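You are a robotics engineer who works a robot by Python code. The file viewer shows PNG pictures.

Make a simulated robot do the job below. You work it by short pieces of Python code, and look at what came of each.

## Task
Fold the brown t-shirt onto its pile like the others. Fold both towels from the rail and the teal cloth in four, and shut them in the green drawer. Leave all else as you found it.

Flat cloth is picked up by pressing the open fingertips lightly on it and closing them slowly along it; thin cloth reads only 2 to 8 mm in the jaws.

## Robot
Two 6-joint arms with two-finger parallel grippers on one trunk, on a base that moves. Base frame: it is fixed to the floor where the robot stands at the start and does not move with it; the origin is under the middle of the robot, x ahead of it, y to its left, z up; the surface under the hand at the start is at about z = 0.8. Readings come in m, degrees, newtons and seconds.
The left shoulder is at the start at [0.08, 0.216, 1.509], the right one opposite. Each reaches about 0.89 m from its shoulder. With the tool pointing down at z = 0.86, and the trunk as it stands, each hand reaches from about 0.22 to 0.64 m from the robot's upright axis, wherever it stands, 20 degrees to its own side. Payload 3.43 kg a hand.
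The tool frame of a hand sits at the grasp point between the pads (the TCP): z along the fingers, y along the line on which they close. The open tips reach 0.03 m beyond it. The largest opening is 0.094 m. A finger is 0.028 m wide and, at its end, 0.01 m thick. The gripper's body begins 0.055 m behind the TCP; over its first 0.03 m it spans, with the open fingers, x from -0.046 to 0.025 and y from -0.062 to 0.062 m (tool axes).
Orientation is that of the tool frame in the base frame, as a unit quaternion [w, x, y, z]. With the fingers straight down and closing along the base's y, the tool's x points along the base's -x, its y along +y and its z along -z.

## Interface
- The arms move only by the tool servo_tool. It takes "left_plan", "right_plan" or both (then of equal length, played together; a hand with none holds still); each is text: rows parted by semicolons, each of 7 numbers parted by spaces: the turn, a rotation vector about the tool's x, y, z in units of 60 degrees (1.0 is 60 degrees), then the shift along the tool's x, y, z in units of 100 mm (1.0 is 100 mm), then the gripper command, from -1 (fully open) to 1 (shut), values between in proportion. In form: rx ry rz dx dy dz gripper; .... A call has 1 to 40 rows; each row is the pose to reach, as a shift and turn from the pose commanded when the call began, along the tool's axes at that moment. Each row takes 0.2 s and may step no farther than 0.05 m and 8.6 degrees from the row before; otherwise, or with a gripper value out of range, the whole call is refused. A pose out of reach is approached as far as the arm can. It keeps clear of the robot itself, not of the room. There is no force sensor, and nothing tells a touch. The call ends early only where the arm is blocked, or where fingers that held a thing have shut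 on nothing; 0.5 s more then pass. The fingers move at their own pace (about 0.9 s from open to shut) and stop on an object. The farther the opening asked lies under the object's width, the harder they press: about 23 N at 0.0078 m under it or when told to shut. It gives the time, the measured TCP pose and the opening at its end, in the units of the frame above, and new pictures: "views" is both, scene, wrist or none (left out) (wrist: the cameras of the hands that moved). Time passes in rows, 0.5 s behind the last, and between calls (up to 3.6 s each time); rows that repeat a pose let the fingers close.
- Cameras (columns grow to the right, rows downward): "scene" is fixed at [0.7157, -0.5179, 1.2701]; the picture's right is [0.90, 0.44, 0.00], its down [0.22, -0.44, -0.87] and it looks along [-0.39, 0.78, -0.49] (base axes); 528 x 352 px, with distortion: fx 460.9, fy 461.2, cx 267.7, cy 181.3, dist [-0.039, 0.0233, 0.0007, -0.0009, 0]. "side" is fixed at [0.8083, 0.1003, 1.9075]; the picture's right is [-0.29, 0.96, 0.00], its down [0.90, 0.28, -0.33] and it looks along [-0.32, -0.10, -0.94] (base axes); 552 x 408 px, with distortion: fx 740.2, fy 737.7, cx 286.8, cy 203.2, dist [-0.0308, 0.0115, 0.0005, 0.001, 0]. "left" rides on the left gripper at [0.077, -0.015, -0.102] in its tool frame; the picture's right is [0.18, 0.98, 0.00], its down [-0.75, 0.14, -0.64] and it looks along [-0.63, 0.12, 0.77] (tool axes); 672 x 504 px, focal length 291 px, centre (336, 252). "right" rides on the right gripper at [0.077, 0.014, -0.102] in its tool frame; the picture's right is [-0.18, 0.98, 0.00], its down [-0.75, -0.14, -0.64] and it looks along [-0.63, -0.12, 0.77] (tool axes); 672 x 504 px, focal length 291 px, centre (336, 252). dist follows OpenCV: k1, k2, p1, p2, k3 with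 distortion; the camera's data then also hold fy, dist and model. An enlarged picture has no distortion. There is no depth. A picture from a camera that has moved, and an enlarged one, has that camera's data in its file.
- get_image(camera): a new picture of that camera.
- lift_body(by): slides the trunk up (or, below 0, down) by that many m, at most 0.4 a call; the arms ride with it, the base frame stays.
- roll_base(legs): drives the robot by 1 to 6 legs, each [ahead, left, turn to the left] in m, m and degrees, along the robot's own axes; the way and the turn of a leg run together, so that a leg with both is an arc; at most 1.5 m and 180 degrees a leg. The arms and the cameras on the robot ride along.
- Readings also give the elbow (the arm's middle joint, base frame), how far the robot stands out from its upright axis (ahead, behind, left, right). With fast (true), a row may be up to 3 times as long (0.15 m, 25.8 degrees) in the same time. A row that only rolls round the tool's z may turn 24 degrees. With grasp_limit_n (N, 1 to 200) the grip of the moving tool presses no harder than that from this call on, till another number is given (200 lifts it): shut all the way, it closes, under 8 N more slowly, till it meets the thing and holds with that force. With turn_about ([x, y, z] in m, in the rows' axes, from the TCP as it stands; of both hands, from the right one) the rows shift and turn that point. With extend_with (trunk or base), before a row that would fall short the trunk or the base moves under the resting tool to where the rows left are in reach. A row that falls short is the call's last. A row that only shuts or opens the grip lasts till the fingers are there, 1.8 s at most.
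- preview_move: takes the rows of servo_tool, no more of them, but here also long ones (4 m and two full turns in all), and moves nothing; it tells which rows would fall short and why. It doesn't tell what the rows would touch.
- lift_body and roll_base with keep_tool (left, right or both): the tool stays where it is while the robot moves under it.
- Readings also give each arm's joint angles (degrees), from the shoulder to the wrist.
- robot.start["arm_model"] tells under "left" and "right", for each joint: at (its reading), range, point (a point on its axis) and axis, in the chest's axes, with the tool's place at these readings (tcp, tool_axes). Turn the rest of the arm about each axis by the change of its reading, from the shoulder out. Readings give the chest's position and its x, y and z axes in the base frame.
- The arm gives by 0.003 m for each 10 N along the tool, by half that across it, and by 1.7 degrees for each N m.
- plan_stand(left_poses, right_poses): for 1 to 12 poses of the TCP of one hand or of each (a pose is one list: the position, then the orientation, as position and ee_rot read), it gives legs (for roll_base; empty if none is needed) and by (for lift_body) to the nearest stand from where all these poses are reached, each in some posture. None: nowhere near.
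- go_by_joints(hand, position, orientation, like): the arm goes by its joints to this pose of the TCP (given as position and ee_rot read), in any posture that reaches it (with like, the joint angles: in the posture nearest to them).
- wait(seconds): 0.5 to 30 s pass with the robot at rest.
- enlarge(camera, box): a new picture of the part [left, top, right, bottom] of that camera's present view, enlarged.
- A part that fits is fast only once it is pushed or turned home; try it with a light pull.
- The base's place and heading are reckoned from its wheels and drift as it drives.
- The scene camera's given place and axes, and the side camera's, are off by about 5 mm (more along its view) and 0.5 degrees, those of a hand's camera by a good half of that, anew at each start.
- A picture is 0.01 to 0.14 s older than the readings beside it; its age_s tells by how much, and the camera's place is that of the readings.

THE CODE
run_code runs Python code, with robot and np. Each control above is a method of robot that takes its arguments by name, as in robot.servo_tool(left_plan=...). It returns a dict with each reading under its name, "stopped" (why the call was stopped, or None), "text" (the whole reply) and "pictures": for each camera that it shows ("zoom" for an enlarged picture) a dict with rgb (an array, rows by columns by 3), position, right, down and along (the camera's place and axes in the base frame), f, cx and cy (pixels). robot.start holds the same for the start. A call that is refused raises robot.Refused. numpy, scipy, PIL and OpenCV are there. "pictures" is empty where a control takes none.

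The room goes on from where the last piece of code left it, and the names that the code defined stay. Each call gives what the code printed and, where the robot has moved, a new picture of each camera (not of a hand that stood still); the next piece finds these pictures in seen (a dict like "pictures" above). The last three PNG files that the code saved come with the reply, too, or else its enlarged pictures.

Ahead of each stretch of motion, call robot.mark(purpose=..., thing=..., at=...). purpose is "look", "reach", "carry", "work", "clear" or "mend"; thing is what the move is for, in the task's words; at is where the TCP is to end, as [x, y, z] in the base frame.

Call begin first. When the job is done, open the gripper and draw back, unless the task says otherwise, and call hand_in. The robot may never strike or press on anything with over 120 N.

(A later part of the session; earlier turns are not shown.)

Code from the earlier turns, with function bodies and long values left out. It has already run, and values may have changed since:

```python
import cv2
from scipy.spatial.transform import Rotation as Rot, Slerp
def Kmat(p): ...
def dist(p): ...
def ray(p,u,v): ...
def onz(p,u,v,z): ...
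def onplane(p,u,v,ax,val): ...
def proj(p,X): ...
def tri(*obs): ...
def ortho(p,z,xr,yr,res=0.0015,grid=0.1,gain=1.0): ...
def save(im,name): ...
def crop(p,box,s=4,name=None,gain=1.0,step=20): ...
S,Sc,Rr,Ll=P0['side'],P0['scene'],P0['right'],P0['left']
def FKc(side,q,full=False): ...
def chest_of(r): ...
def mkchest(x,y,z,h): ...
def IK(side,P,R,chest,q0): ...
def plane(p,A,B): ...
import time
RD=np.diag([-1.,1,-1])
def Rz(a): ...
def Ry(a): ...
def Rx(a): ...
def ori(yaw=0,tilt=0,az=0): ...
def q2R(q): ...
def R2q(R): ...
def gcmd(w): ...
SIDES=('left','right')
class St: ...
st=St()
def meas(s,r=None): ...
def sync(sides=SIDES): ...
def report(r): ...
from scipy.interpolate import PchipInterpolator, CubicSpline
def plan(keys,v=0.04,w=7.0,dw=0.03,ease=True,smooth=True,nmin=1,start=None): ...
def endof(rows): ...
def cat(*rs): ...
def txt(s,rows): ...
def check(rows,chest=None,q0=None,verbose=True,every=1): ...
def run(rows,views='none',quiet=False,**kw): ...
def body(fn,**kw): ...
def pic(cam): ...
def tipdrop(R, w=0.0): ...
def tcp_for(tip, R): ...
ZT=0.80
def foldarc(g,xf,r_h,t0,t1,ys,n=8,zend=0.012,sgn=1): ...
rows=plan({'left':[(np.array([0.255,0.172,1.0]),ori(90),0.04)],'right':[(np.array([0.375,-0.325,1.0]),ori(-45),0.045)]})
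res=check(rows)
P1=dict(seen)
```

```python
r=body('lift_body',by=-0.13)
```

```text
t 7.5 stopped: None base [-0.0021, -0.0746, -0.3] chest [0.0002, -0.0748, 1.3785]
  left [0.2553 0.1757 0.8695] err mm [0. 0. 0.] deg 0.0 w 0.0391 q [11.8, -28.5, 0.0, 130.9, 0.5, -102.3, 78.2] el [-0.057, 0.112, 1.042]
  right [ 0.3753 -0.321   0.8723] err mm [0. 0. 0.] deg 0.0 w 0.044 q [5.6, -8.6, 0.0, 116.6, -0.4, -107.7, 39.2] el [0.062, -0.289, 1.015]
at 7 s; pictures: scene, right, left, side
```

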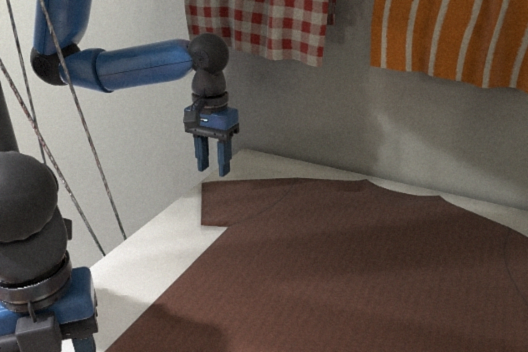

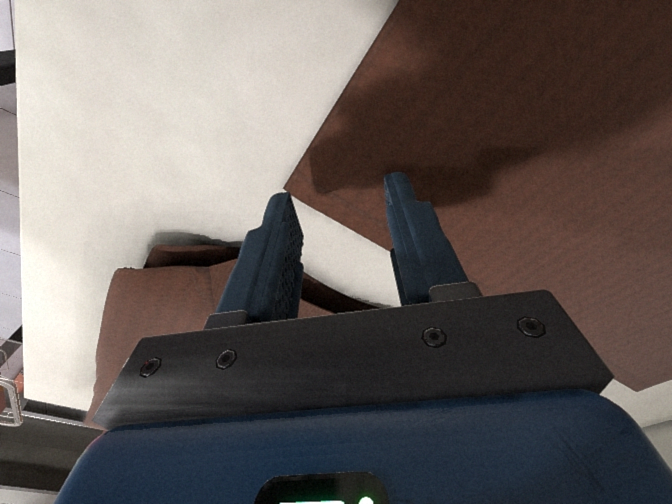

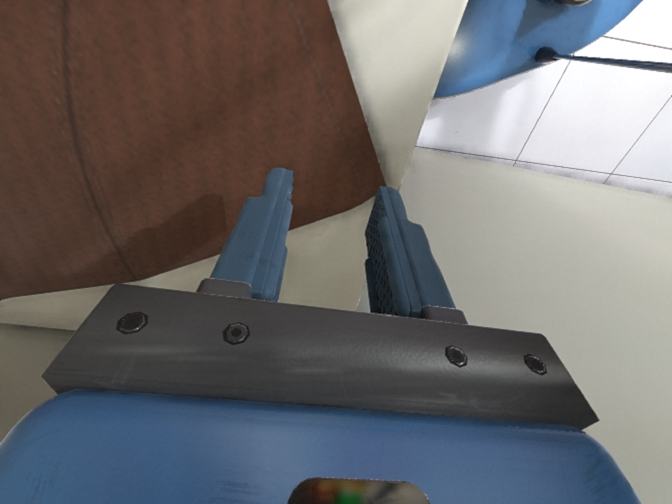

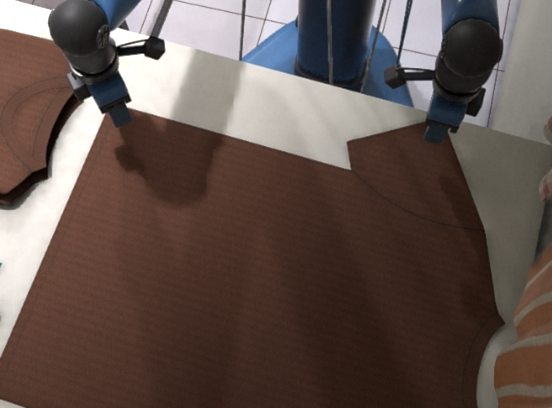

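```python
P2=dict(seen)
print('hem',tri((P2['right'],284,187),(P1['right'],303,124),(Rr,130,69)))
print('far hem',tri((P2['right'],636,391),(P1['right'],577,308)))
print('shoulder',tri((P2['left'],136,280),(P1['left'],194,200)))
for z in (0.797,0.802,0.807):
    print(z,onz(P2['right'],284,187,z),onz(P1['right'],303,124,z),onz(Rr,130,69,z),onz(S,111,103,z))
    print('  tip',onz(P1['left'],367,125,z),onz(S,439,119,z),onz(P1['scene'],202,183,z))
# projected fingertips vs picture
for s in SIDES:
    p,R=meas(s); w=st.last[s+'_width']
    C=np.array([[sx*0.014,sy*(w/2+t),0.03] for sy in(-1,1) for sx in(1,-1) for t in (0,0.01)])
    im=P2[s]['rgb'].copy(); im=cv2.resize(im[130:260,230:450],None,fx=4,fy=4,interpolation=cv2.INTER_CUBIC)
    for u,v in proj(P2[s],p+C@R.T): cv2.circle(im,(int((u-230+.5)*4),int((v-130+.5)*4)),3,(255,255,0),-1)
    save(im,f'tips_{s}.png')
```

```text
hem (array([ 0.3522, -0.3479,  0.8058]), [0.0002, 0.0005, 0.0007])
far hem (array([ 0.8516, -0.3465,  0.8066]), [0.0026, 0.0026])
shoulder (array([0.4007, 0.2963, 0.8021]), [0.0004, 0.0004])
0.797 [ 0.3536 -0.3527  0.797 ] [ 0.3533 -0.3508  0.797 ] [ 0.3517 -0.3531  0.797 ] [ 0.3486 -0.3501  0.797 ]
  tip [0.2238 0.1804 0.797 ] [0.2159 0.182  0.797 ] [0.2196 0.1767 0.797 ]
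0.802 [ 0.3529 -0.3499  0.802 ] [ 0.353  -0.3492  0.802 ] [ 0.3515 -0.35    0.802 ] [ 0.3507 -0.3481  0.802 ]
  tip [0.2246 0.1791 0.802 ] [0.2185 0.1816 0.802 ] [0.2248 0.1693 0.802 ]
0.807 [ 0.3522 -0.3472  0.807 ] [ 0.3526 -0.3477  0.807 ] [ 0.3514 -0.3469  0.807 ] [ 0.3527 -0.3461  0.807 ]
  tip [0.2253 0.1778 0.807 ] [0.2212 0.1813 0.807 ] [0.2301 0.162  0.807 ]
at 7 s; pictures: tips_left.png, tips_right.png
```

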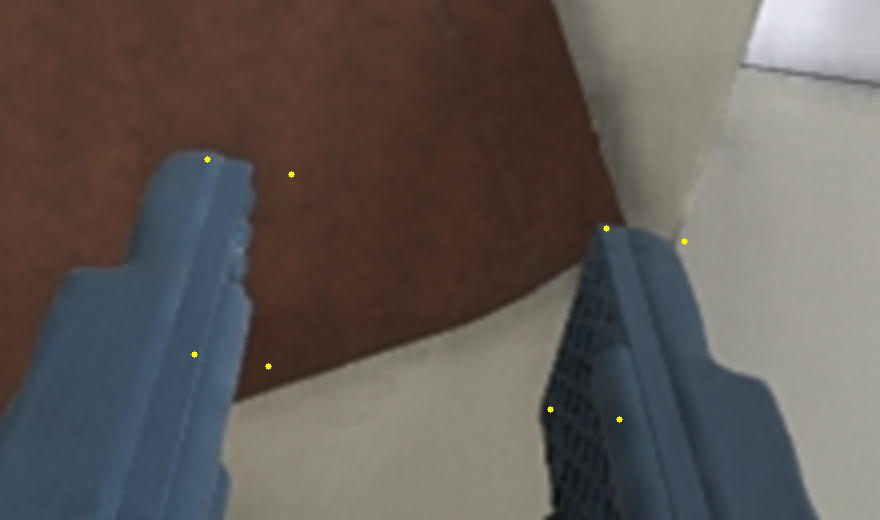

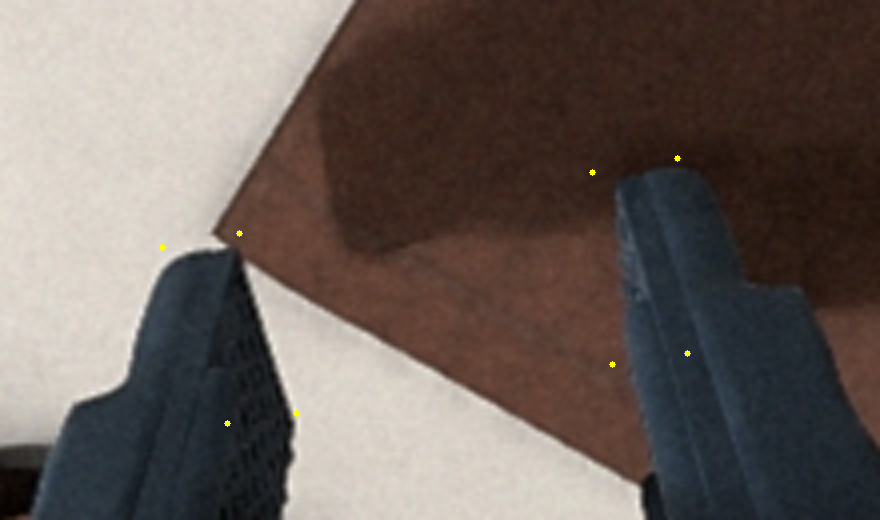

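```python
rows=plan({'left':[(np.array([0.256,0.173,0.830]),ori(90),0.04)],'right':[(np.array([0.379,-0.321,0.830]),ori(-45),0.045)]},v=0.014)
r=run(rows)
```

```text
t 8.7 stopped: None base [-0.0021, -0.0746, -0.3] chest [-0.0018, -0.0746, 1.379]
  left [0.2548 0.1738 0.8327] err mm [-1.2  0.8  2.7] deg 0.2 w 0.039 q [10.7, -28.6, 0.0, 124.2, 0.0, -95.5, 79.3] el [-0.059, 0.115, 1.043]
  right [ 0.3778 -0.3205  0.833 ] err mm [-1.2  0.5  3. ] deg 0.1 w 0.0442 q [5.7, -8.8, 0.0, 109.4, 0.0, -100.6, 39.2] el [0.061, -0.289, 1.015]
at 9 s; pictures: scene, right, left, side
```

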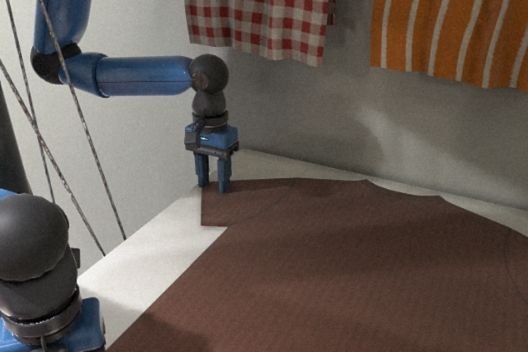

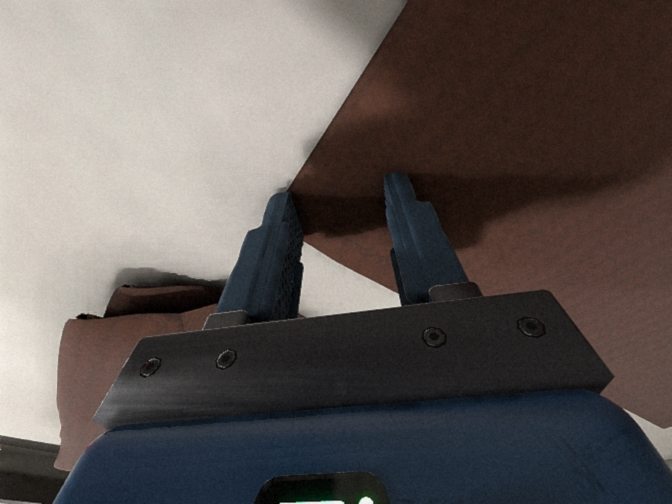

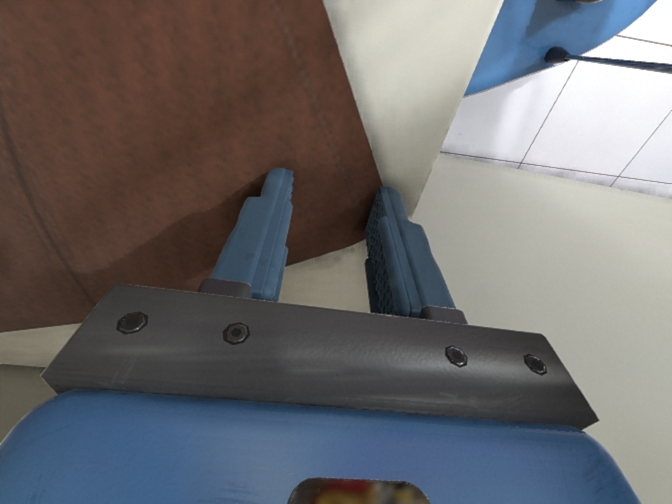

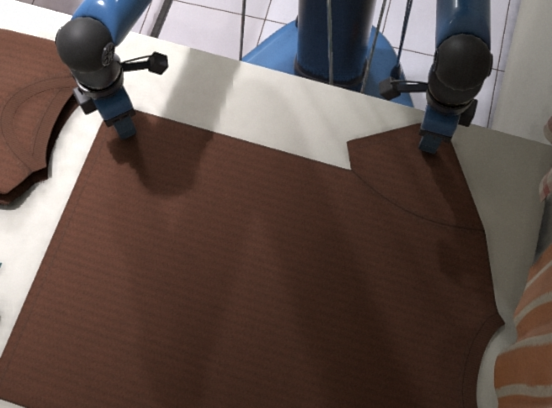

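```python
def pinch_rows(sh,n=6,dz=0.0):
    rows={}
    for s,dv in sh.items():
        P,R=st.cmd[s]; w0=st.w[s]; dv=np.r_[dv,dz]
        rows[s]=[(P+dv*max(0,(i-0.7))/(n+1-0.7),R,w0*max(0,1-i/n)) for i in range(1,n+2)]
    return rows
r=run(pinch_rows({'left':[0.016,0],'right':[0.013,0.013]},n=6,dz=0.001))
```

```text
t 10.9 stopped: None base [-0.0022, -0.0746, -0.3] chest [-0.0014, -0.0748, 1.3786]
  left [0.2698 0.1732 0.8328] err mm [-2.2  0.2  1.8] deg 0.2 w 0.0038 q [9.7, -26.0, 0.0, 122.8, 0.0, -97.1, 80.3] el [-0.044, 0.12, 1.037]
  right [ 0.3911 -0.3079  0.833 ] err mm [-0.9  0.1  2. ] deg 0.4 w 0.0035 q [3.0, -6.7, 0.0, 107.5, -0.3, -101.0, 42.0] el [0.074, -0.29, 1.015]
at 11 s; pictures: scene, right, left, side
```

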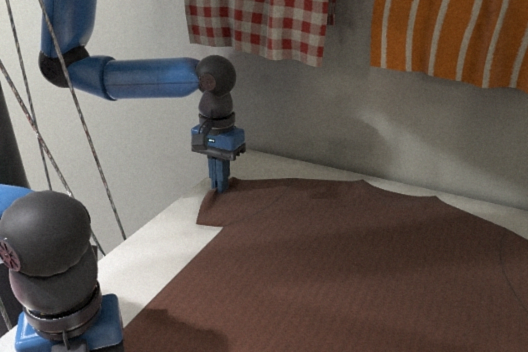

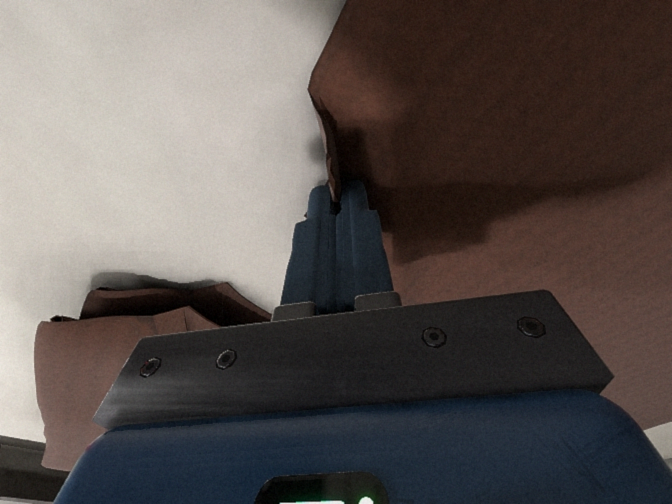

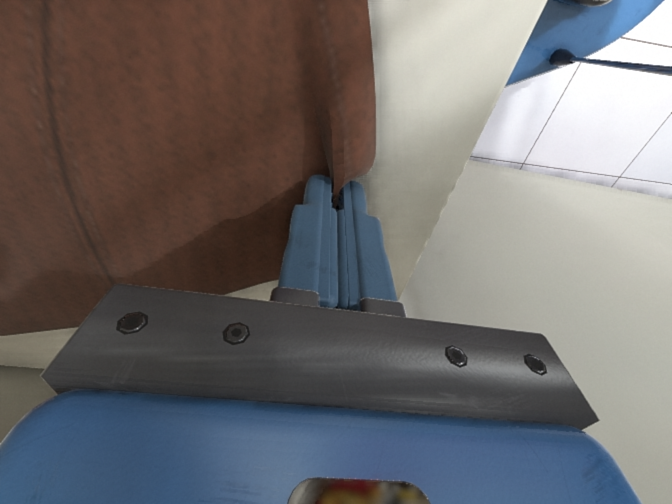

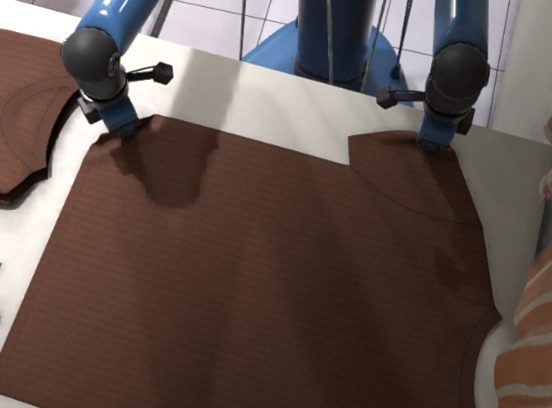

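```python
def tipP(tip,R): return np.array(tip,float)-R@np.array([0,0,0.03])
def arc(p0,p1,h,yaw0,yaw1,tilt,n=8,w=0.0,az=0):
    p0=np.array(p0,float);p1=np.array(p1,float); out=[]
    for u in np.linspace(0,1,n+1)[1:]:
        a=np.pi*u; s=(1-np.cos(a))/2
        tl=np.interp(u,np.linspace(0,1,len(tilt)),tilt)
        R=ori(yaw0+(yaw1-yaw0)*u,tl,az); tip=p0+(p1-p0)*s; tip[2]+=h*np.sin(a)
        out.append((tipP(tip,R),R,w))
    return out
KL=arc([0.271,0.173,0.803],[0.632,0.173,0.816],0.16,90,90,[0,18,20,10,3])
KR=arc([0.392,-0.308,0.803],[0.524,-0.310,0.816],0.07,-45,-135,[0,4,2,-6,-12])
rows=plan({'left':KL,'right':KR},v=0.03)
res=check(rows)
F1=rows; print([ (i,x[0].round(3)) for i,x in enumerate(rows['left'])])
```

```text
left n 20 maxerr 0.0 bad [] 
  qmin [   3.  -29.    0.   57.    0. -111.   79.] qmax [ 11.  32.   0. 142.   3. -86.  87.] maxstep 9.0 
  elbow min [-0.06  0.11  1.01] max [0.3  0.15 1.09]
right n 20 maxerr 0.0 bad [] 
  qmin [   2.   -7.    0.   71.   -1. -114.   44.] qmax [   3.   23.    0.  115.    0. -101.  133.] maxstep 5.0 
  elbow min [ 0.07 -0.3   1.01] max [ 0.25 -0.29  1.06]
[(0, array([0.272, 0.173, 0.845])), (1, array([0.276, 0.173, 0.874])), (2, array([0.282, 0.173, 0.901])), (3, array([0.296, 0.173, 0.926])), (4, array([0.315, 0.173, 0.947])), (5, array([0.338, 0.173, 0.965])), (6, array([0.363, 0.173, 0.979])), (7, array([0.39 , 0.173, 0.989])), (8, array([0.417, 0.173, 0.995])), (9, array([0.446, 0.173, 0.998])), (10, array([0.474, 0.173, 0.995])), (11, array([0.502, 0.173, 0.991])), (12, array([0.53 , 0.173, 0.983])), (13, array([0.555, 0.173, 0.97 ])), (14, array([0.578, 0.173, 0.953])), (15, array([0.598, 0.173, 0.933])), (16, array([0.614, 0.173, 0.909])), (17, array([0.624, 0.173, 0.882])), (18, array([0.629, 0.173, 0.859])),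 (19, array([0.63 , 0.173, 0.846]))]
at 11 s; pictures: none, as the robot has not moved
```

```python
robot.mark(purpose='work',thing='brown t-shirt (fold the near side in)',at=[0.53,-0.31,0.845])
t0=time.time(); r=run(F1); print(time.time()-t0)
```

```text
t 16.3 stopped: None base [-0.0022, -0.0746, -0.3] chest [0.0001, -0.075, 1.3786]
  left [0.6298 0.1739 0.8444] err mm [-0.6  0.9 -1.6] deg 0.2 w 0.0037 q [3.5, 31.9, 0.0, 57.3, 0.1, -86.3, 86.7] el [0.303, 0.154, 1.091]
  right [ 0.5302 -0.31    0.8434] err mm [-0.   0.  -1.9] deg 0.4 w 0.0035 q [2.3, 22.9, 0.0, 71.0, -0.3, -106.2, 132.6] el [0.255, -0.298, 1.059]
94.26136922836304
at 17 s; pictures: scene, right, left, side
```

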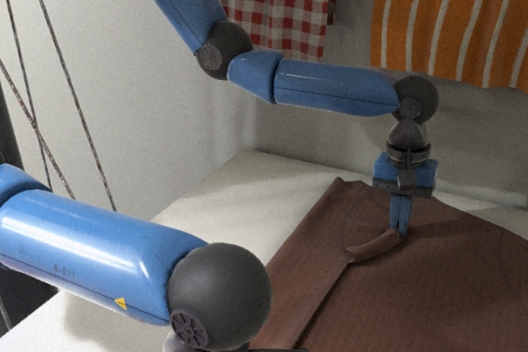

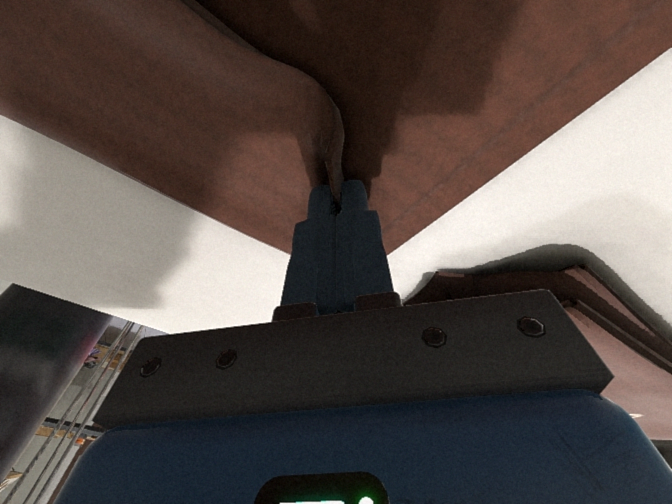

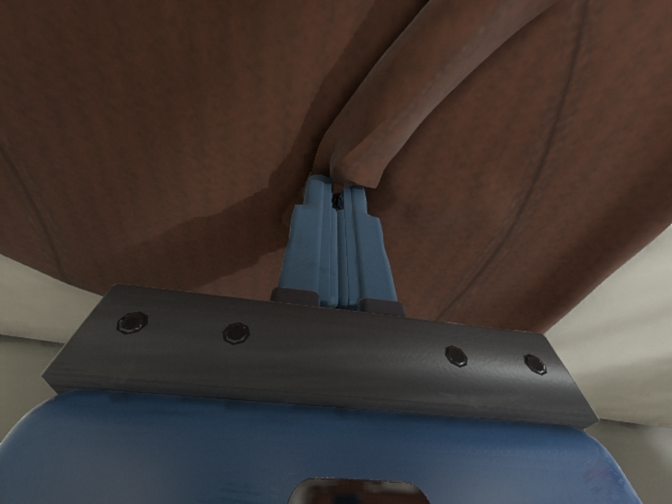

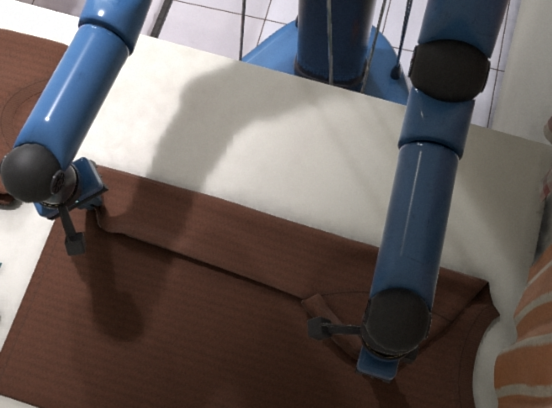

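```python
def top(cams=('side',),z=0.805,xr=(0.15,1.05),yr=(-0.65,0.45),res=0.00125,grid=0.05,gain=1.5,src=None):
    for c in cams: save(ortho((src or seen)[c],z,xr,yr,res=res,grid=grid,gain=gain),f'top_{c}.png')
top(('side','scene'))
```

```text
at 17 s; pictures: top_side.png, top_scene.png
```

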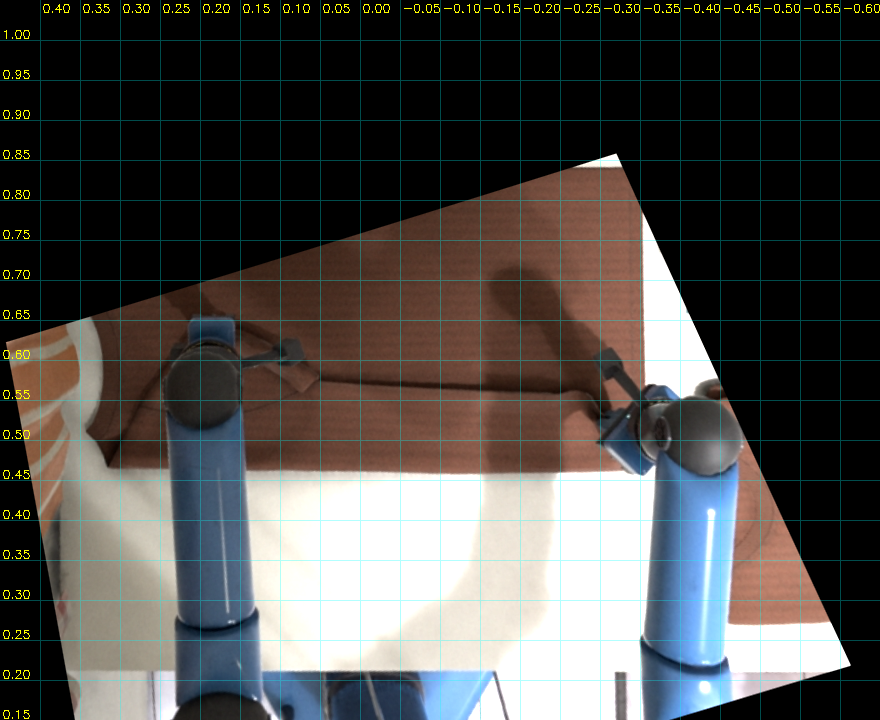

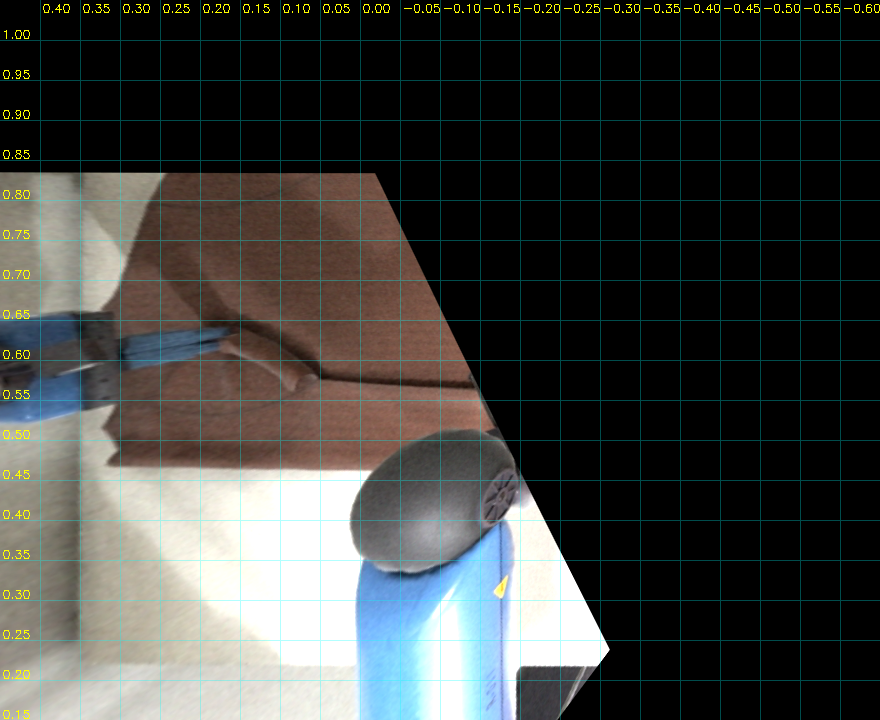

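```python
robot.mark(purpose='clear',thing='brown t-shirt',at=[0.56,-0.34,0.87])
A=np.array
KL=[(tipP([0.645,0.171,0.816],ori(90,6)),ori(90,6),0.028),(tipP([0.69,0.165,0.820],ori(90,14)),ori(90,14),0.028),(tipP([0.69,0.17,0.86],ori(90,14)),ori(90,14),0.035)]
KR=[(tipP([0.533,-0.319,0.816],ori(-135,-10)),ori(-135,-10),0.028),(tipP([0.562,-0.345,0.820],ori(-135,-4)),ori(-135,-4),0.028),(tipP([0.56,-0.335,0.86],ori(-130,0)),ori(-130,0),0.035)]
r1=plan({'left':KL,'right':KR},v=0.02,dw=0.014,ease=(True,False))
r2=plan({'left':[(A([0.58,0.20,0.90]),ori(90,7),0.04),(A([0.482,0.22,0.875]),ori(90),0.04)],'right':[(A([0.52,-0.30,0.90]),ori(-110),0.04),(A([0.478,-0.27,0.875]),ori(-90),0.04)]},start=endof(r1),ease=(False,True))
rows=cat(r1,r2); res=check(rows)
if max(res[s][1].max() for s in res)<1:
    run(r1,quiet=True)
    robot.mark(purpose='reach',thing='brown t-shirt (folded near edge)',at=[0.478,-0.27,0.835])
    r=run(r2)
```

```text
left n 14 maxerr 0.0 bad [] 
  qmin [   3.    9.    0.   52.    0. -106.   79.] qmax [ 11.  35.   0.  97.   1. -73.  87.] maxstep 10.0 
  elbow min [0.17 0.15 1.03] max [0.32 0.16 1.1 ]
right n 14 maxerr 0.0 bad [] 
  qmin [  -3.    7.    0.   70.   -1. -109.   93.] qmax [  6.  24.   0.  99.  -0. -99. 133.] maxstep 6.0 
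  elbow min [ 0.16 -0.31  1.02] max [ 0.26 -0.29  1.06]
t 20.6 stopped: None base [-0.0021, -0.0746, -0.3] chest [0.0001, -0.0747, 1.3786]
  left [0.4813 0.2209 0.874 ] err mm [-0.7  0.9 -1. ] deg 0.3 w 0.0397 q [11.4, 9.2, 0.0, 96.9, 0.1, -106.3, 78.8] el [0.173, 0.159, 1.027]
  right [ 0.4774 -0.27    0.8741] err mm [-0.6  0.  -0.9] deg 0.1 w 0.0395 q [-3.0, 7.4, 0.0, 99.2, 0.0, -106.7, 93.0] el [0.163, -0.286, 1.024]
at 21 s; pictures: scene, right, left, side
```

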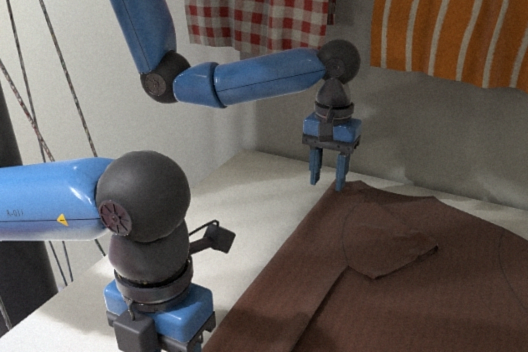

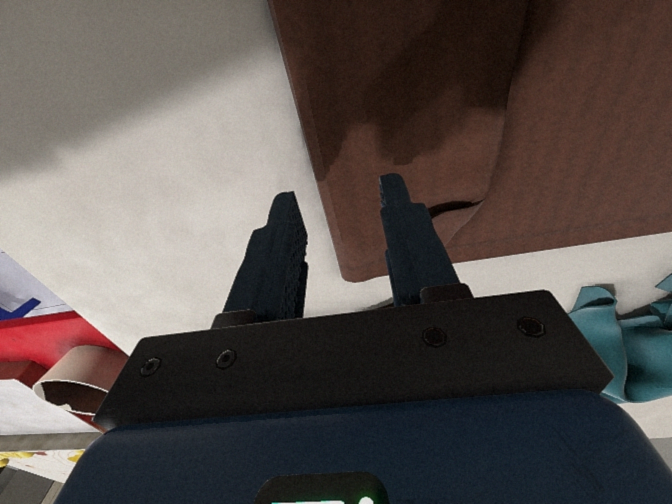

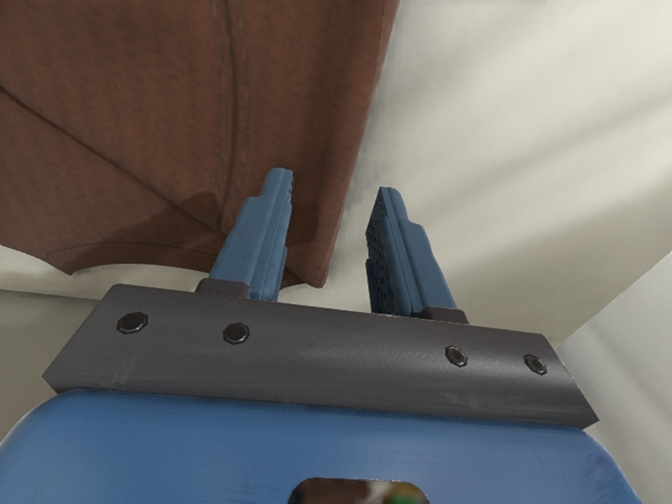

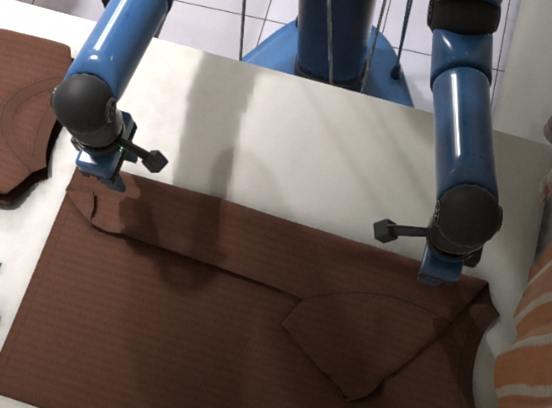

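```python
P3=dict(seen)
a=robot.enlarge(camera='right',box=[320,130,540,295])['pictures']['zoom']
b=robot.enlarge(camera='side',box=[40,150,180,260])['pictures']['zoom']
c=robot.enlarge(camera='right',box=[0,240,200,504])['pictures']['zoom']
```

```text
at 21 s; pictures: 027_zoom.png, 028_zoom.png, 029_zoom.png
```

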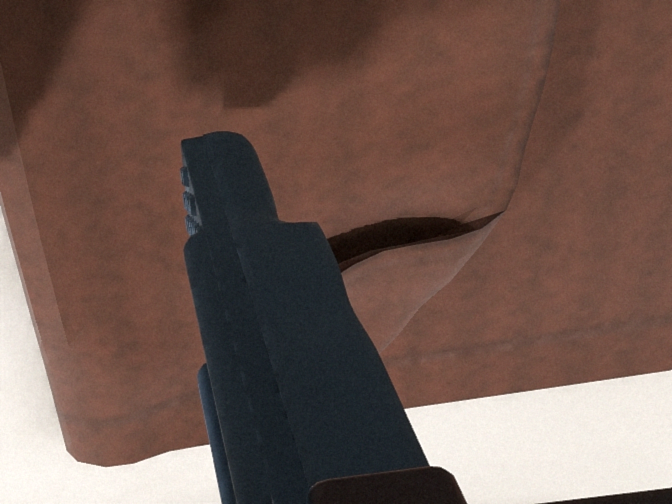

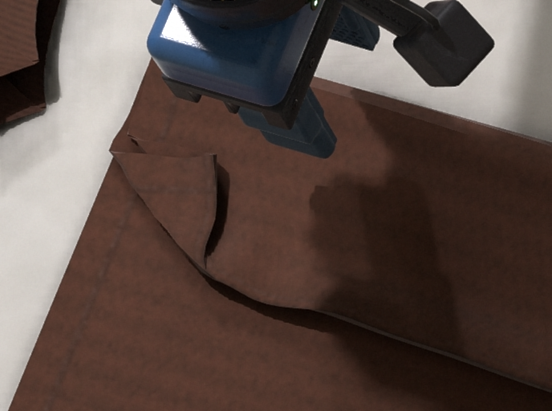

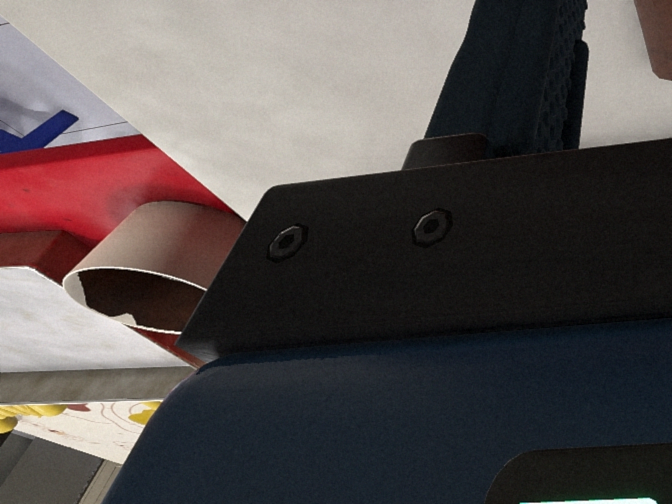

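```python
print('hinge far',tri((b,207,272),(a,505,211)))
print('edge mid',tri((b,216,200),(a,400,252)))
for z in (0.81,0.82,0.83): print(z,'tip',onz(b,215,155,z),'hinge hem',onz(b,112,151,z),'edge in right cam',onz(a,340,270,z))
for z in (0.805,0.81): print('fold edge R',onz(P3['right'],315,170,z),onz(P3['right'],343,279,z),'L',onz(P3['left'],362,130,z),onz(P3['left'],325,287,z))
```

```text
hinge far (array([ 0.5612, -0.292 ,  0.8257]), [0.0013, 0.0013])
edge mid (array([ 0.5363, -0.2916,  0.8401]), [0.0024, 0.0024])
0.81 tip [ 0.5085 -0.3131  0.81  ] hinge hem [ 0.5198 -0.3558  0.81  ] edge in right cam [ 0.5344 -0.3126  0.81  ]
0.82 tip [ 0.5112 -0.3093  0.82  ] hinge hem [ 0.5224 -0.3516  0.82  ] edge in right cam [ 0.5318 -0.3054  0.82  ]
0.83 tip [ 0.514  -0.3056  0.83  ] hinge hem [ 0.525  -0.3475  0.83  ] edge in right cam [ 0.5292 -0.2982  0.83  ]
fold edge R [ 0.4643 -0.2666  0.805 ] [ 0.465  -0.3638  0.805 ] L [0.4721 0.1933 0.805 ] [0.4718 0.3237 0.805 ]
fold edge R [ 0.4651 -0.2644  0.81  ] [ 0.4658 -0.3588  0.81  ] L [0.4728 0.1919 0.81  ] [0.4726 0.3184 0.81  ]
at 21 s; pictures: none, as the robot has not moved
```

```python
def pinch2(sh,n=6,dz=0.0,keep=0.8):
    # sh: side -> horizontal direction toward the finger that is to stay still
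    rows={}
    for s,dv in sh.items():
        P,R=st.cmd[s]; w0=st.w[s]; ax=R[:,1]*np.sign(R[:2,1]@np.array(dv,float)); d=ax*w0/2*keep; d[2]+=dz
        rows[s]=[(P+d*max(0,(i-0.7))/(n+1-0.7),R,w0*max(0,1-i/n)) for i in range(1,n+2)]
    return rows
RL,RR=ori(90,6),ori(-90,6)
rows=plan({'left':[(tipP([0.483,0.22,0.8005],RL),RL,0.04)],'right':[(tipP([0.478,-0.265,0.8005],RR),RR,0.04)]},v=0.015)
r=run(rows)
r=run(pinch2({'left':[1,0],'right':[1,0]},n=5,dz=-0.001))
```

```text
t 22.0 stopped: None base [-0.0022, -0.0746, -0.3] chest [-0.0022, -0.0749, 1.379]
  left [0.4791 0.2205 0.8333] err mm [-0.8  0.5  3. ] deg 0.4 w 0.0395 q [11.8, 5.1, 0.0, 94.3, 1.0, -93.8, 78.4] el [0.148, 0.155, 1.021]
  right [ 0.4745 -0.2647  0.8335] err mm [-0.4  0.3  3.2] deg 0.2 w 0.0394 q [-4.0, 3.1, 0.0, 96.7, -0.4, -93.9, 94.1] el [0.136, -0.287, 1.019]
t 24.2 stopped: None base [-0.0022, -0.0746, -0.3] chest [-0.0025, -0.0749, 1.3785]
  left [0.4945 0.2206 0.8336] err mm [-1.3  0.6  2.6] deg 0.2 w 0.0088 q [11.4, 7.4, 0.0, 91.5, 1.1, -93.1, 78.8] el [0.162, 0.157, 1.024]
  right [ 0.4895 -0.2646  0.8337] err mm [-1.3  0.4  2.7] deg 0.4 w 0.0078 q [-3.7, 5.4, 0.0, 94.1, -0.1, -93.3, 93.5] el [0.15, -0.286, 1.021]
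at 24 s; pictures: scene, right, left, side
```

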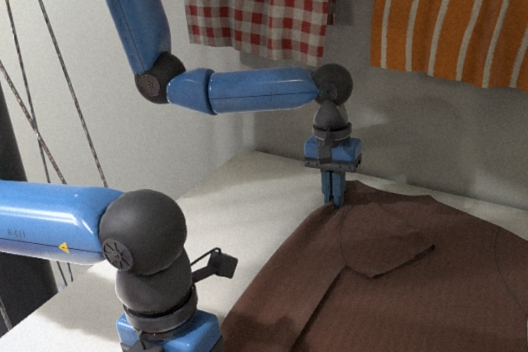

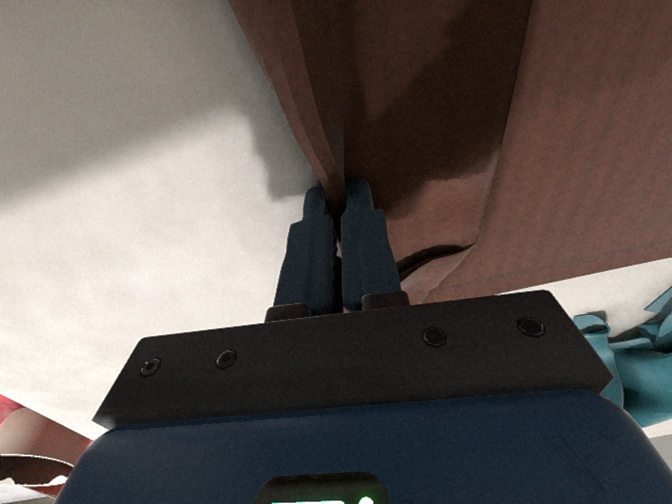

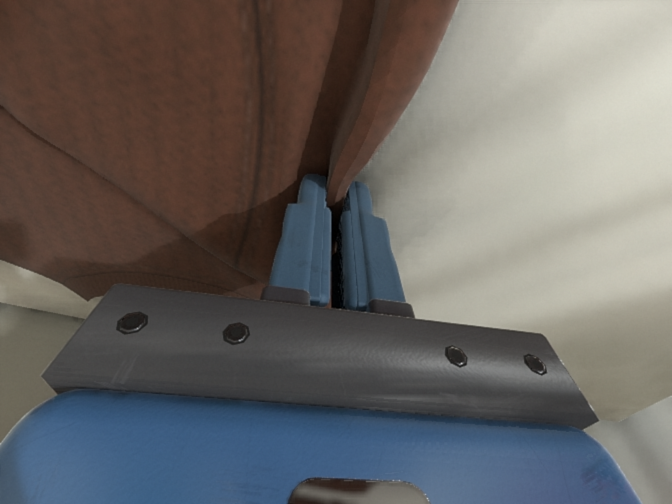

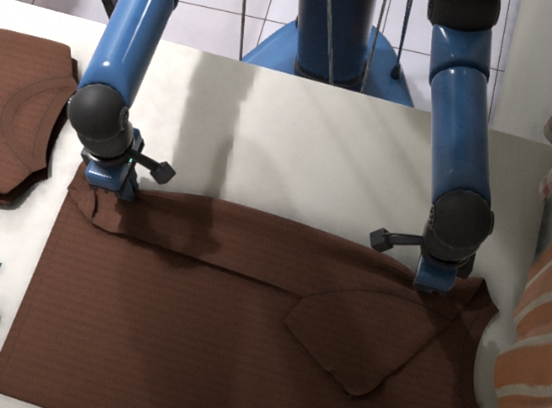

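```python
robot.mark(purpose='work',thing='brown t-shirt (draw it nearer)',at=[0.275,-0.265,0.842])
pl,pr=st.cmd['left'][0],st.cmd['right'][0]
rows=plan({'left':[(pl+[-0.015,0,0.012],RL,0),(pl+[-0.222,-0.003,0.011],RL,0)],'right':[(pr+[-0.015,0,0.012],RR,0),(pr+[-0.217,-0.003,0.011],RR,0)]},v=0.025)
res=check(rows); r=run(rows); top(('side','scene'))
```

```text
left n 11 maxerr 0.0 bad [] 
  qmin [ 12. -27.   0.  94.   1. -97.  67.] qmax [ 24.   6.   0. 125.   2. -93.  79.] maxstep 5.0 
  elbow min [-0.04  0.09  1.01] max [0.15 0.16 1.04]
right n 11 maxerr 0.0 bad [] 
  qmin [ -7. -29.   0.  96.  -1. -96.  94.] qmax [ -4.   5.   0. 126.  -0. -91.  97.] maxstep 5.0 
  elbow min [-0.06 -0.31  1.01] max [ 0.14 -0.29  1.04]
t 26.7 stopped: None base [-0.0022, -0.0746, -0.3] chest [-0.0001, -0.0747, 1.3785]
  left [0.2915 0.2181 0.8416] err mm [17.7  1.1 -0.4] deg 0.3 w 0.008 q [22.0, -24.0, 0.0, 123.0, 2.0, -93.7, 68.3] el [-0.025, 0.098, 1.033]
  right [ 0.2825 -0.2678  0.8424] err mm [8.7 0.2 0.4] deg 0.4 w 0.0077 q [-6.9, -27.9, 0.0, 125.5, -0.4, -91.6, 96.6] el [-0.056, -0.307, 1.041]
at 27 s; pictures: scene, right, left, side, top_side.png, top_scene.png
```

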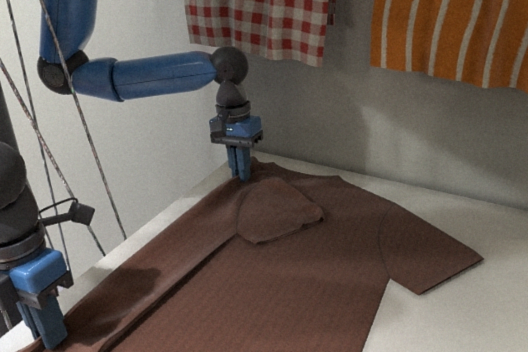

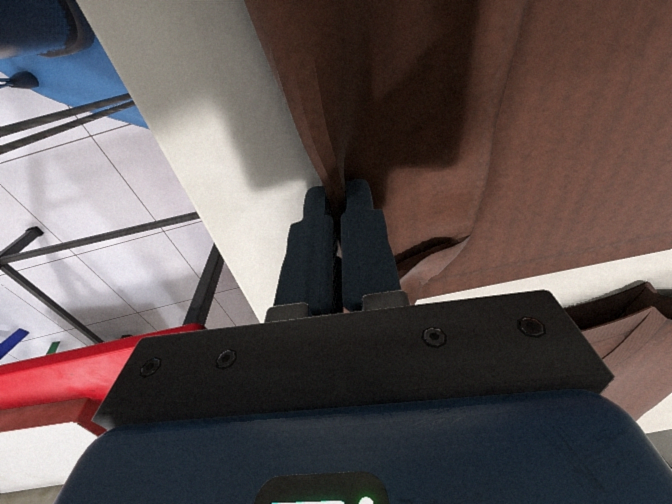

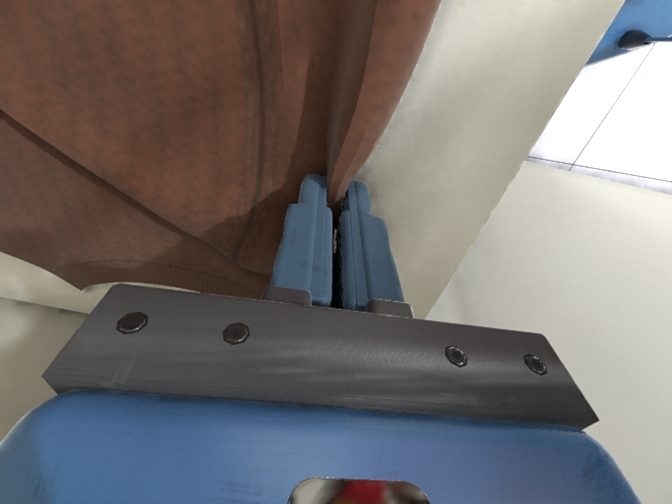

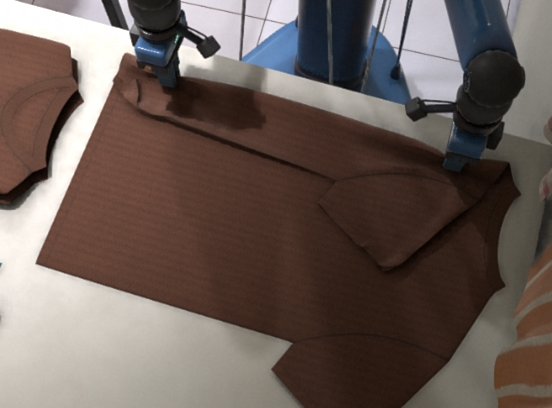

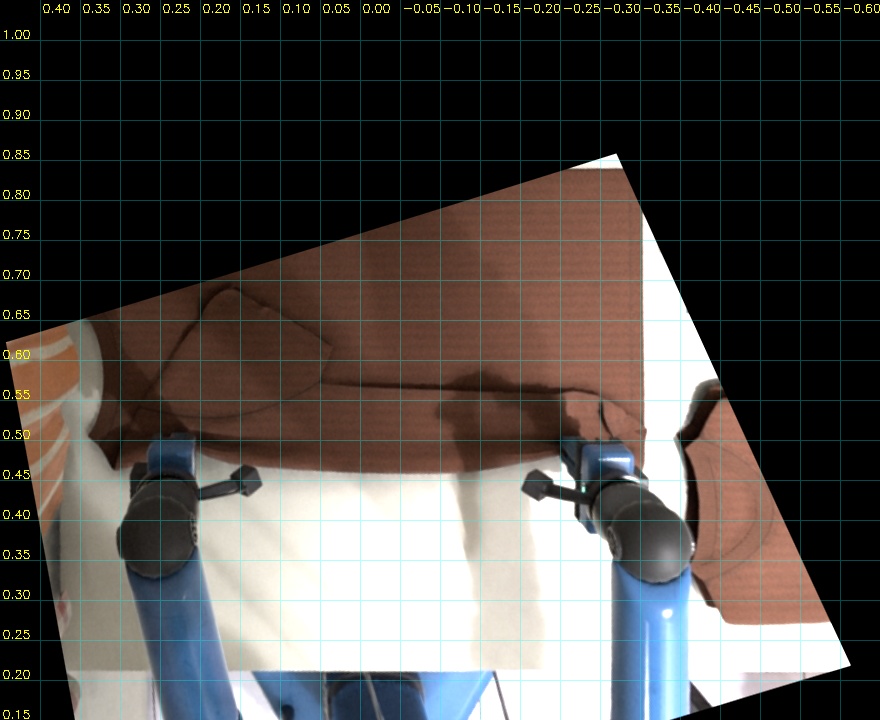

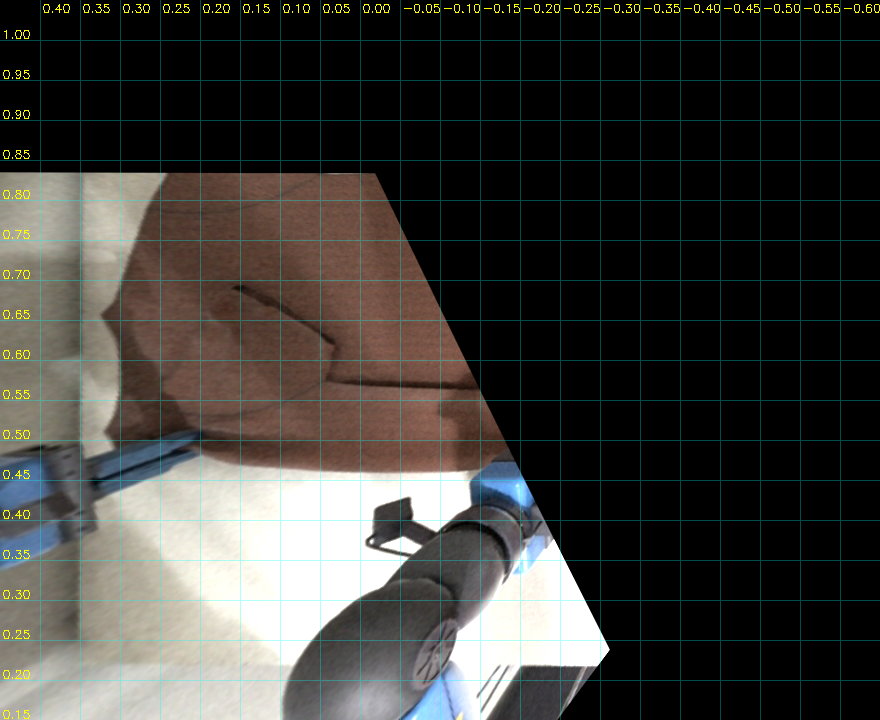

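```python
print(st.last['text'])
P4=dict(seen)
def top(cams=('side',),z=0.805,xr=(0.15,1.05),yr=(-0.65,0.45),res=0.00125,grid=0.05,gain=1.5,src=None):
    for c in cams: save(ortho(src[c] if src else pic(c),z,xr,yr,res=res,grid=grid,gain=gain),f'top_{c}.png')
top(('side',),src=P4)
```

```text
t: 26.7
left_position: [0.2915, 0.2181, 0.8416]
left_ee_rot: [0.036, -0.706, 0.706, -0.035]
left_width: 0.008
left_joint angles: [22.0, -24.0, 0.0, 123.0, 2.0, -93.7, 68.3]
left_elbow: [-0.025, 0.098, 1.033]
left hand out of reach, approached as far as the arm can: row 10 (row 10: the arm would meet the robot's body; short by 0.009 m and 0.0 degrees)
right_position: [0.2825, -0.2678, 0.8424]
right_ee_rot: [0.035, 0.705, 0.707, 0.039]
right_width: 0.0077
right_joint angles: [-6.9, -27.9, 0.0, 125.5, -0.4, -91.6, 96.6]
right_elbow: [-0.056, -0.307, 1.041]
left joints allow a turn about the tool's z of: [240.0, -100.0]
right joints allow a turn about the tool's z of: [70.0, -270.0]
trunk travel left (down, up): [-0.71, 0.13]
robot x, y, heading: [-0.0022, -0.0746, -0.3]
stands out: [0.33, 0.33, 0.35, 0.35]
chest position: [-0.0001, -0.0747, 1.3785]
chest axes: [[1.0, -0.0007, 0.0001], [0.0007, 1.0, 0.0], [-0.0001, 0.0, 1.0]]
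at 27 s; pictures: top_side.png
```

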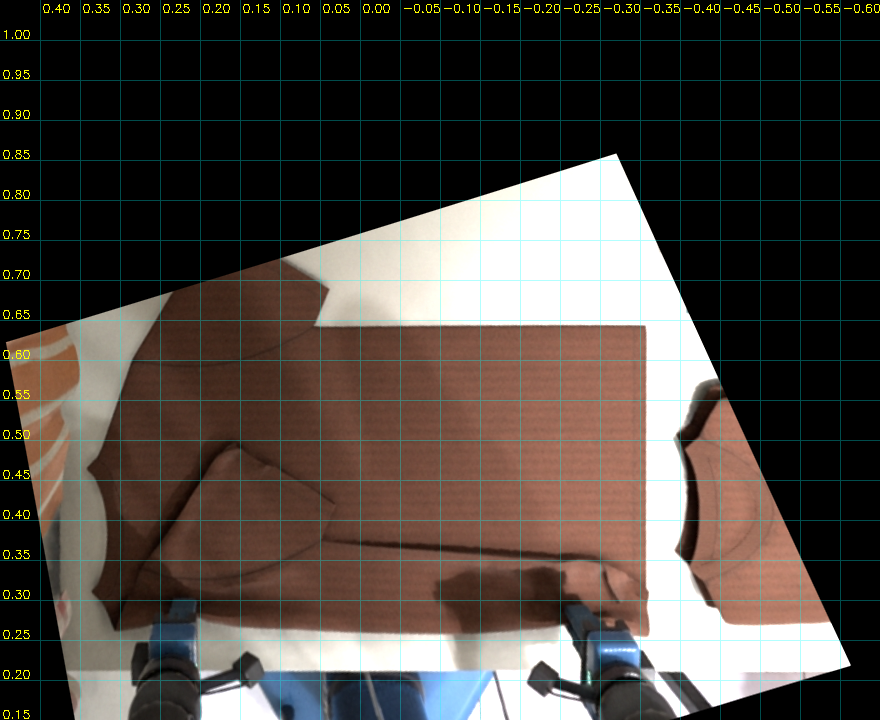

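```python
sync()
print('red corner',tri((P1['right'],49,52),(P4['right'],203,326)))
for n,uv in dict(footA=(35,233),bar=(197,215),junc=(5,263),leg2=(218,250),leg3=(100,342)).items(): print(n,onz(P4['right'],*uv,0.02))
print(onz(P1['right'],147,42,0.02),onz(P1['right'],85,0,0.02),onz(P1['right'],105,130,0.02))
for uv in [(110,5),(160,10),(125,28),(155,37)]: print('side',onz(P1['side'],*uv,0.02))
a=robot.enlarge(camera='right',box=[0,0,330,504])['pictures']['zoom']
b=robot.enlarge(camera='right',box=[370,200,520,312])['pictures']['zoom']
print('sleeve tip',onz(P4['scene'],484,260,0.803),'low',onz(P4['scene'],419,294,0.803),onz(P4['side'],273,369,0.803),'armpit',onz(P4['scene'],389,278,0.803),onz(P4['side'],291,342,0.803),'hem',onz(P4['side'],36,263,0.803))
print('ear tip',onz(P4['side'],140,84,0.825),onz(P4['side'],135,110,0.82),onz(P4['side'],115,80,0.81))
```

```text
red corner (array([ 0.0672, -0.4905,  0.6755]), [0.0015, 0.0015])
footA [-0.7548 -0.5837  0.02  ]
bar [-0.2041 -0.6466  0.02  ]
junc [-0.9494 -0.6713  0.02  ]
leg2 [-0.201  -0.8089  0.02  ]
leg3 [-0.9551 -1.1833  0.02  ]
[-0.0956 -0.652   0.02  ] [-0.2607 -0.6484  0.02  ] [-0.1645 -1.0116  0.02  ]
side [-0.2795 -0.7915  0.02  ]
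side [-0.3066 -0.6411  0.02  ]
side [-0.2173 -0.7185  0.02  ]
side [-0.2143 -0.6222  0.02  ]
sleeve tip [0.7711 0.1555 0.803 ] low [0.691 0.03  0.803] [0.6882 0.0419 0.803 ] armpit [0.6433 0.0455 0.803 ] [0.6425 0.0556 0.803 ] hem [ 0.6428 -0.3565  0.803 ]
ear tip [ 0.3134 -0.3059  0.825 ] [ 0.3585 -0.2983  0.82  ] [ 0.3118 -0.3545  0.81  ]
at 27 s; pictures: 035_zoom.png, 036_zoom.png
```

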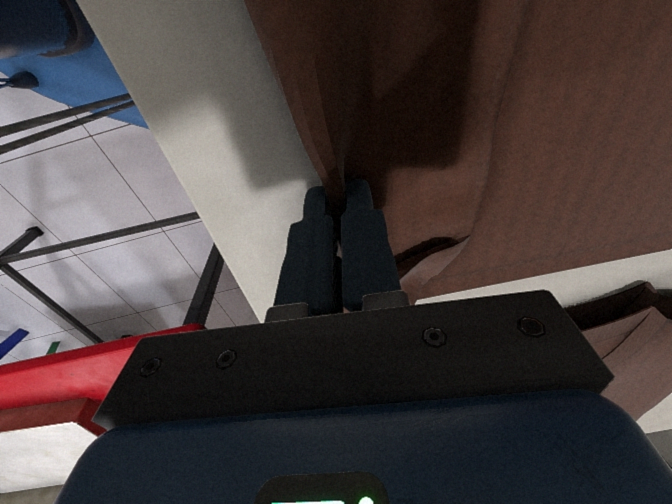

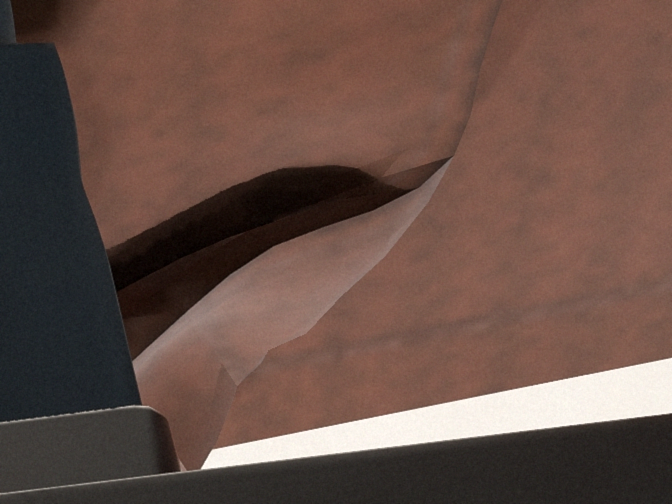

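```python
def pv(rows):
    n=len(next(iter(rows.values()))); stp=int(np.ceil(n/40))
    sub={s:rows[s][::-1][::stp][::-1] for s in rows}
    r=robot.preview_move(**{s+'_plan':txt(s,sub[s]) for s in sub}); print('PREVIEW:',r['text'][:900]); return r
def run(rows,views='none',quiet=False,**kw):
    n=len(next(iter(rows.values()))); nch=int(np.ceil(n/40)); ch=int(np.ceil(n/nch)); r=None
    for i in range(0,n,ch):
        part={s:rows[s][i:i+ch] for s in rows}
        args={s+'_plan':txt(s,part[s]) for s in part}
        if views!='none' and i+ch>=n: args['views']=views
        r=robot.servo_tool(**args,**kw); st.last=r
        for s in part: st.cmd[s]=(np.array(part[s][-1][0]),part[s][-1][1]); st.w[s]=part[s][-1][2]
        if r['stopped'] or 'out of reach' in r['text']:
            report(r); print(r['text']); sync(list(part)); raise RuntimeError('stopped: '+str(r['stopped']))
    if not quiet: report(r)
    return r
Ra=ori(90,-6); Rb=ori(-90,0); Rp=ori(-125,25,-35)
r1=plan({'left':[(tipP([0.285,0.218,0.813],ori(90,2)),ori(90,2),0.028),(tipP([0.255,0.218,0.817],ori(90,-7)),ori(90,-7),0.028),(tipP([0.258,0.21,0.85],Ra),Ra,0.03)],
 'right':[(tipP([0.277,-0.268,0.813],ori(-90,4)),ori(-90,4),0.028),(tipP([0.245,-0.268,0.817],Rb),Rb,0.028),(tipP([0.248,-0.268,0.85],Rb),Rb,0.028)]},v=0.02,dw=0.014,ease=(True,False))
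r2=plan({'left':[(A([0.34,0.16,0.885]),ori(90,0),0.04)],'right':[(tipP([0.283,-0.285,0.85],Rp),Rp,0.0)]},start=endof(r1),ease=(False,True))
rows=cat(r1,r2); res=check(rows); pv(rows)
```

```text
left n 13 maxerr 0.0 bad [] 
  qmin [   4.  -24.    0.  123.   -2. -112.   68.] qmax [ 22. -14.   0. 128.   2. -95.  86.] maxstep 4.0 
  elbow min [-0.02  0.1   1.02] max [0.03 0.14 1.03]
right n 13 maxerr 0.0 bad [] 
  qmin [ -27.  -36.    0.  125.  -22. -104.   97.] qmax [ -7. -28.   0. 135.   0. -85. 152.] maxstep 10.0 
  elbow min [-0.09 -0.37  1.04] max [-0.06 -0.31  1.06]
PREVIEW: every row is in reach
at 27 s; pictures: scene, side
```

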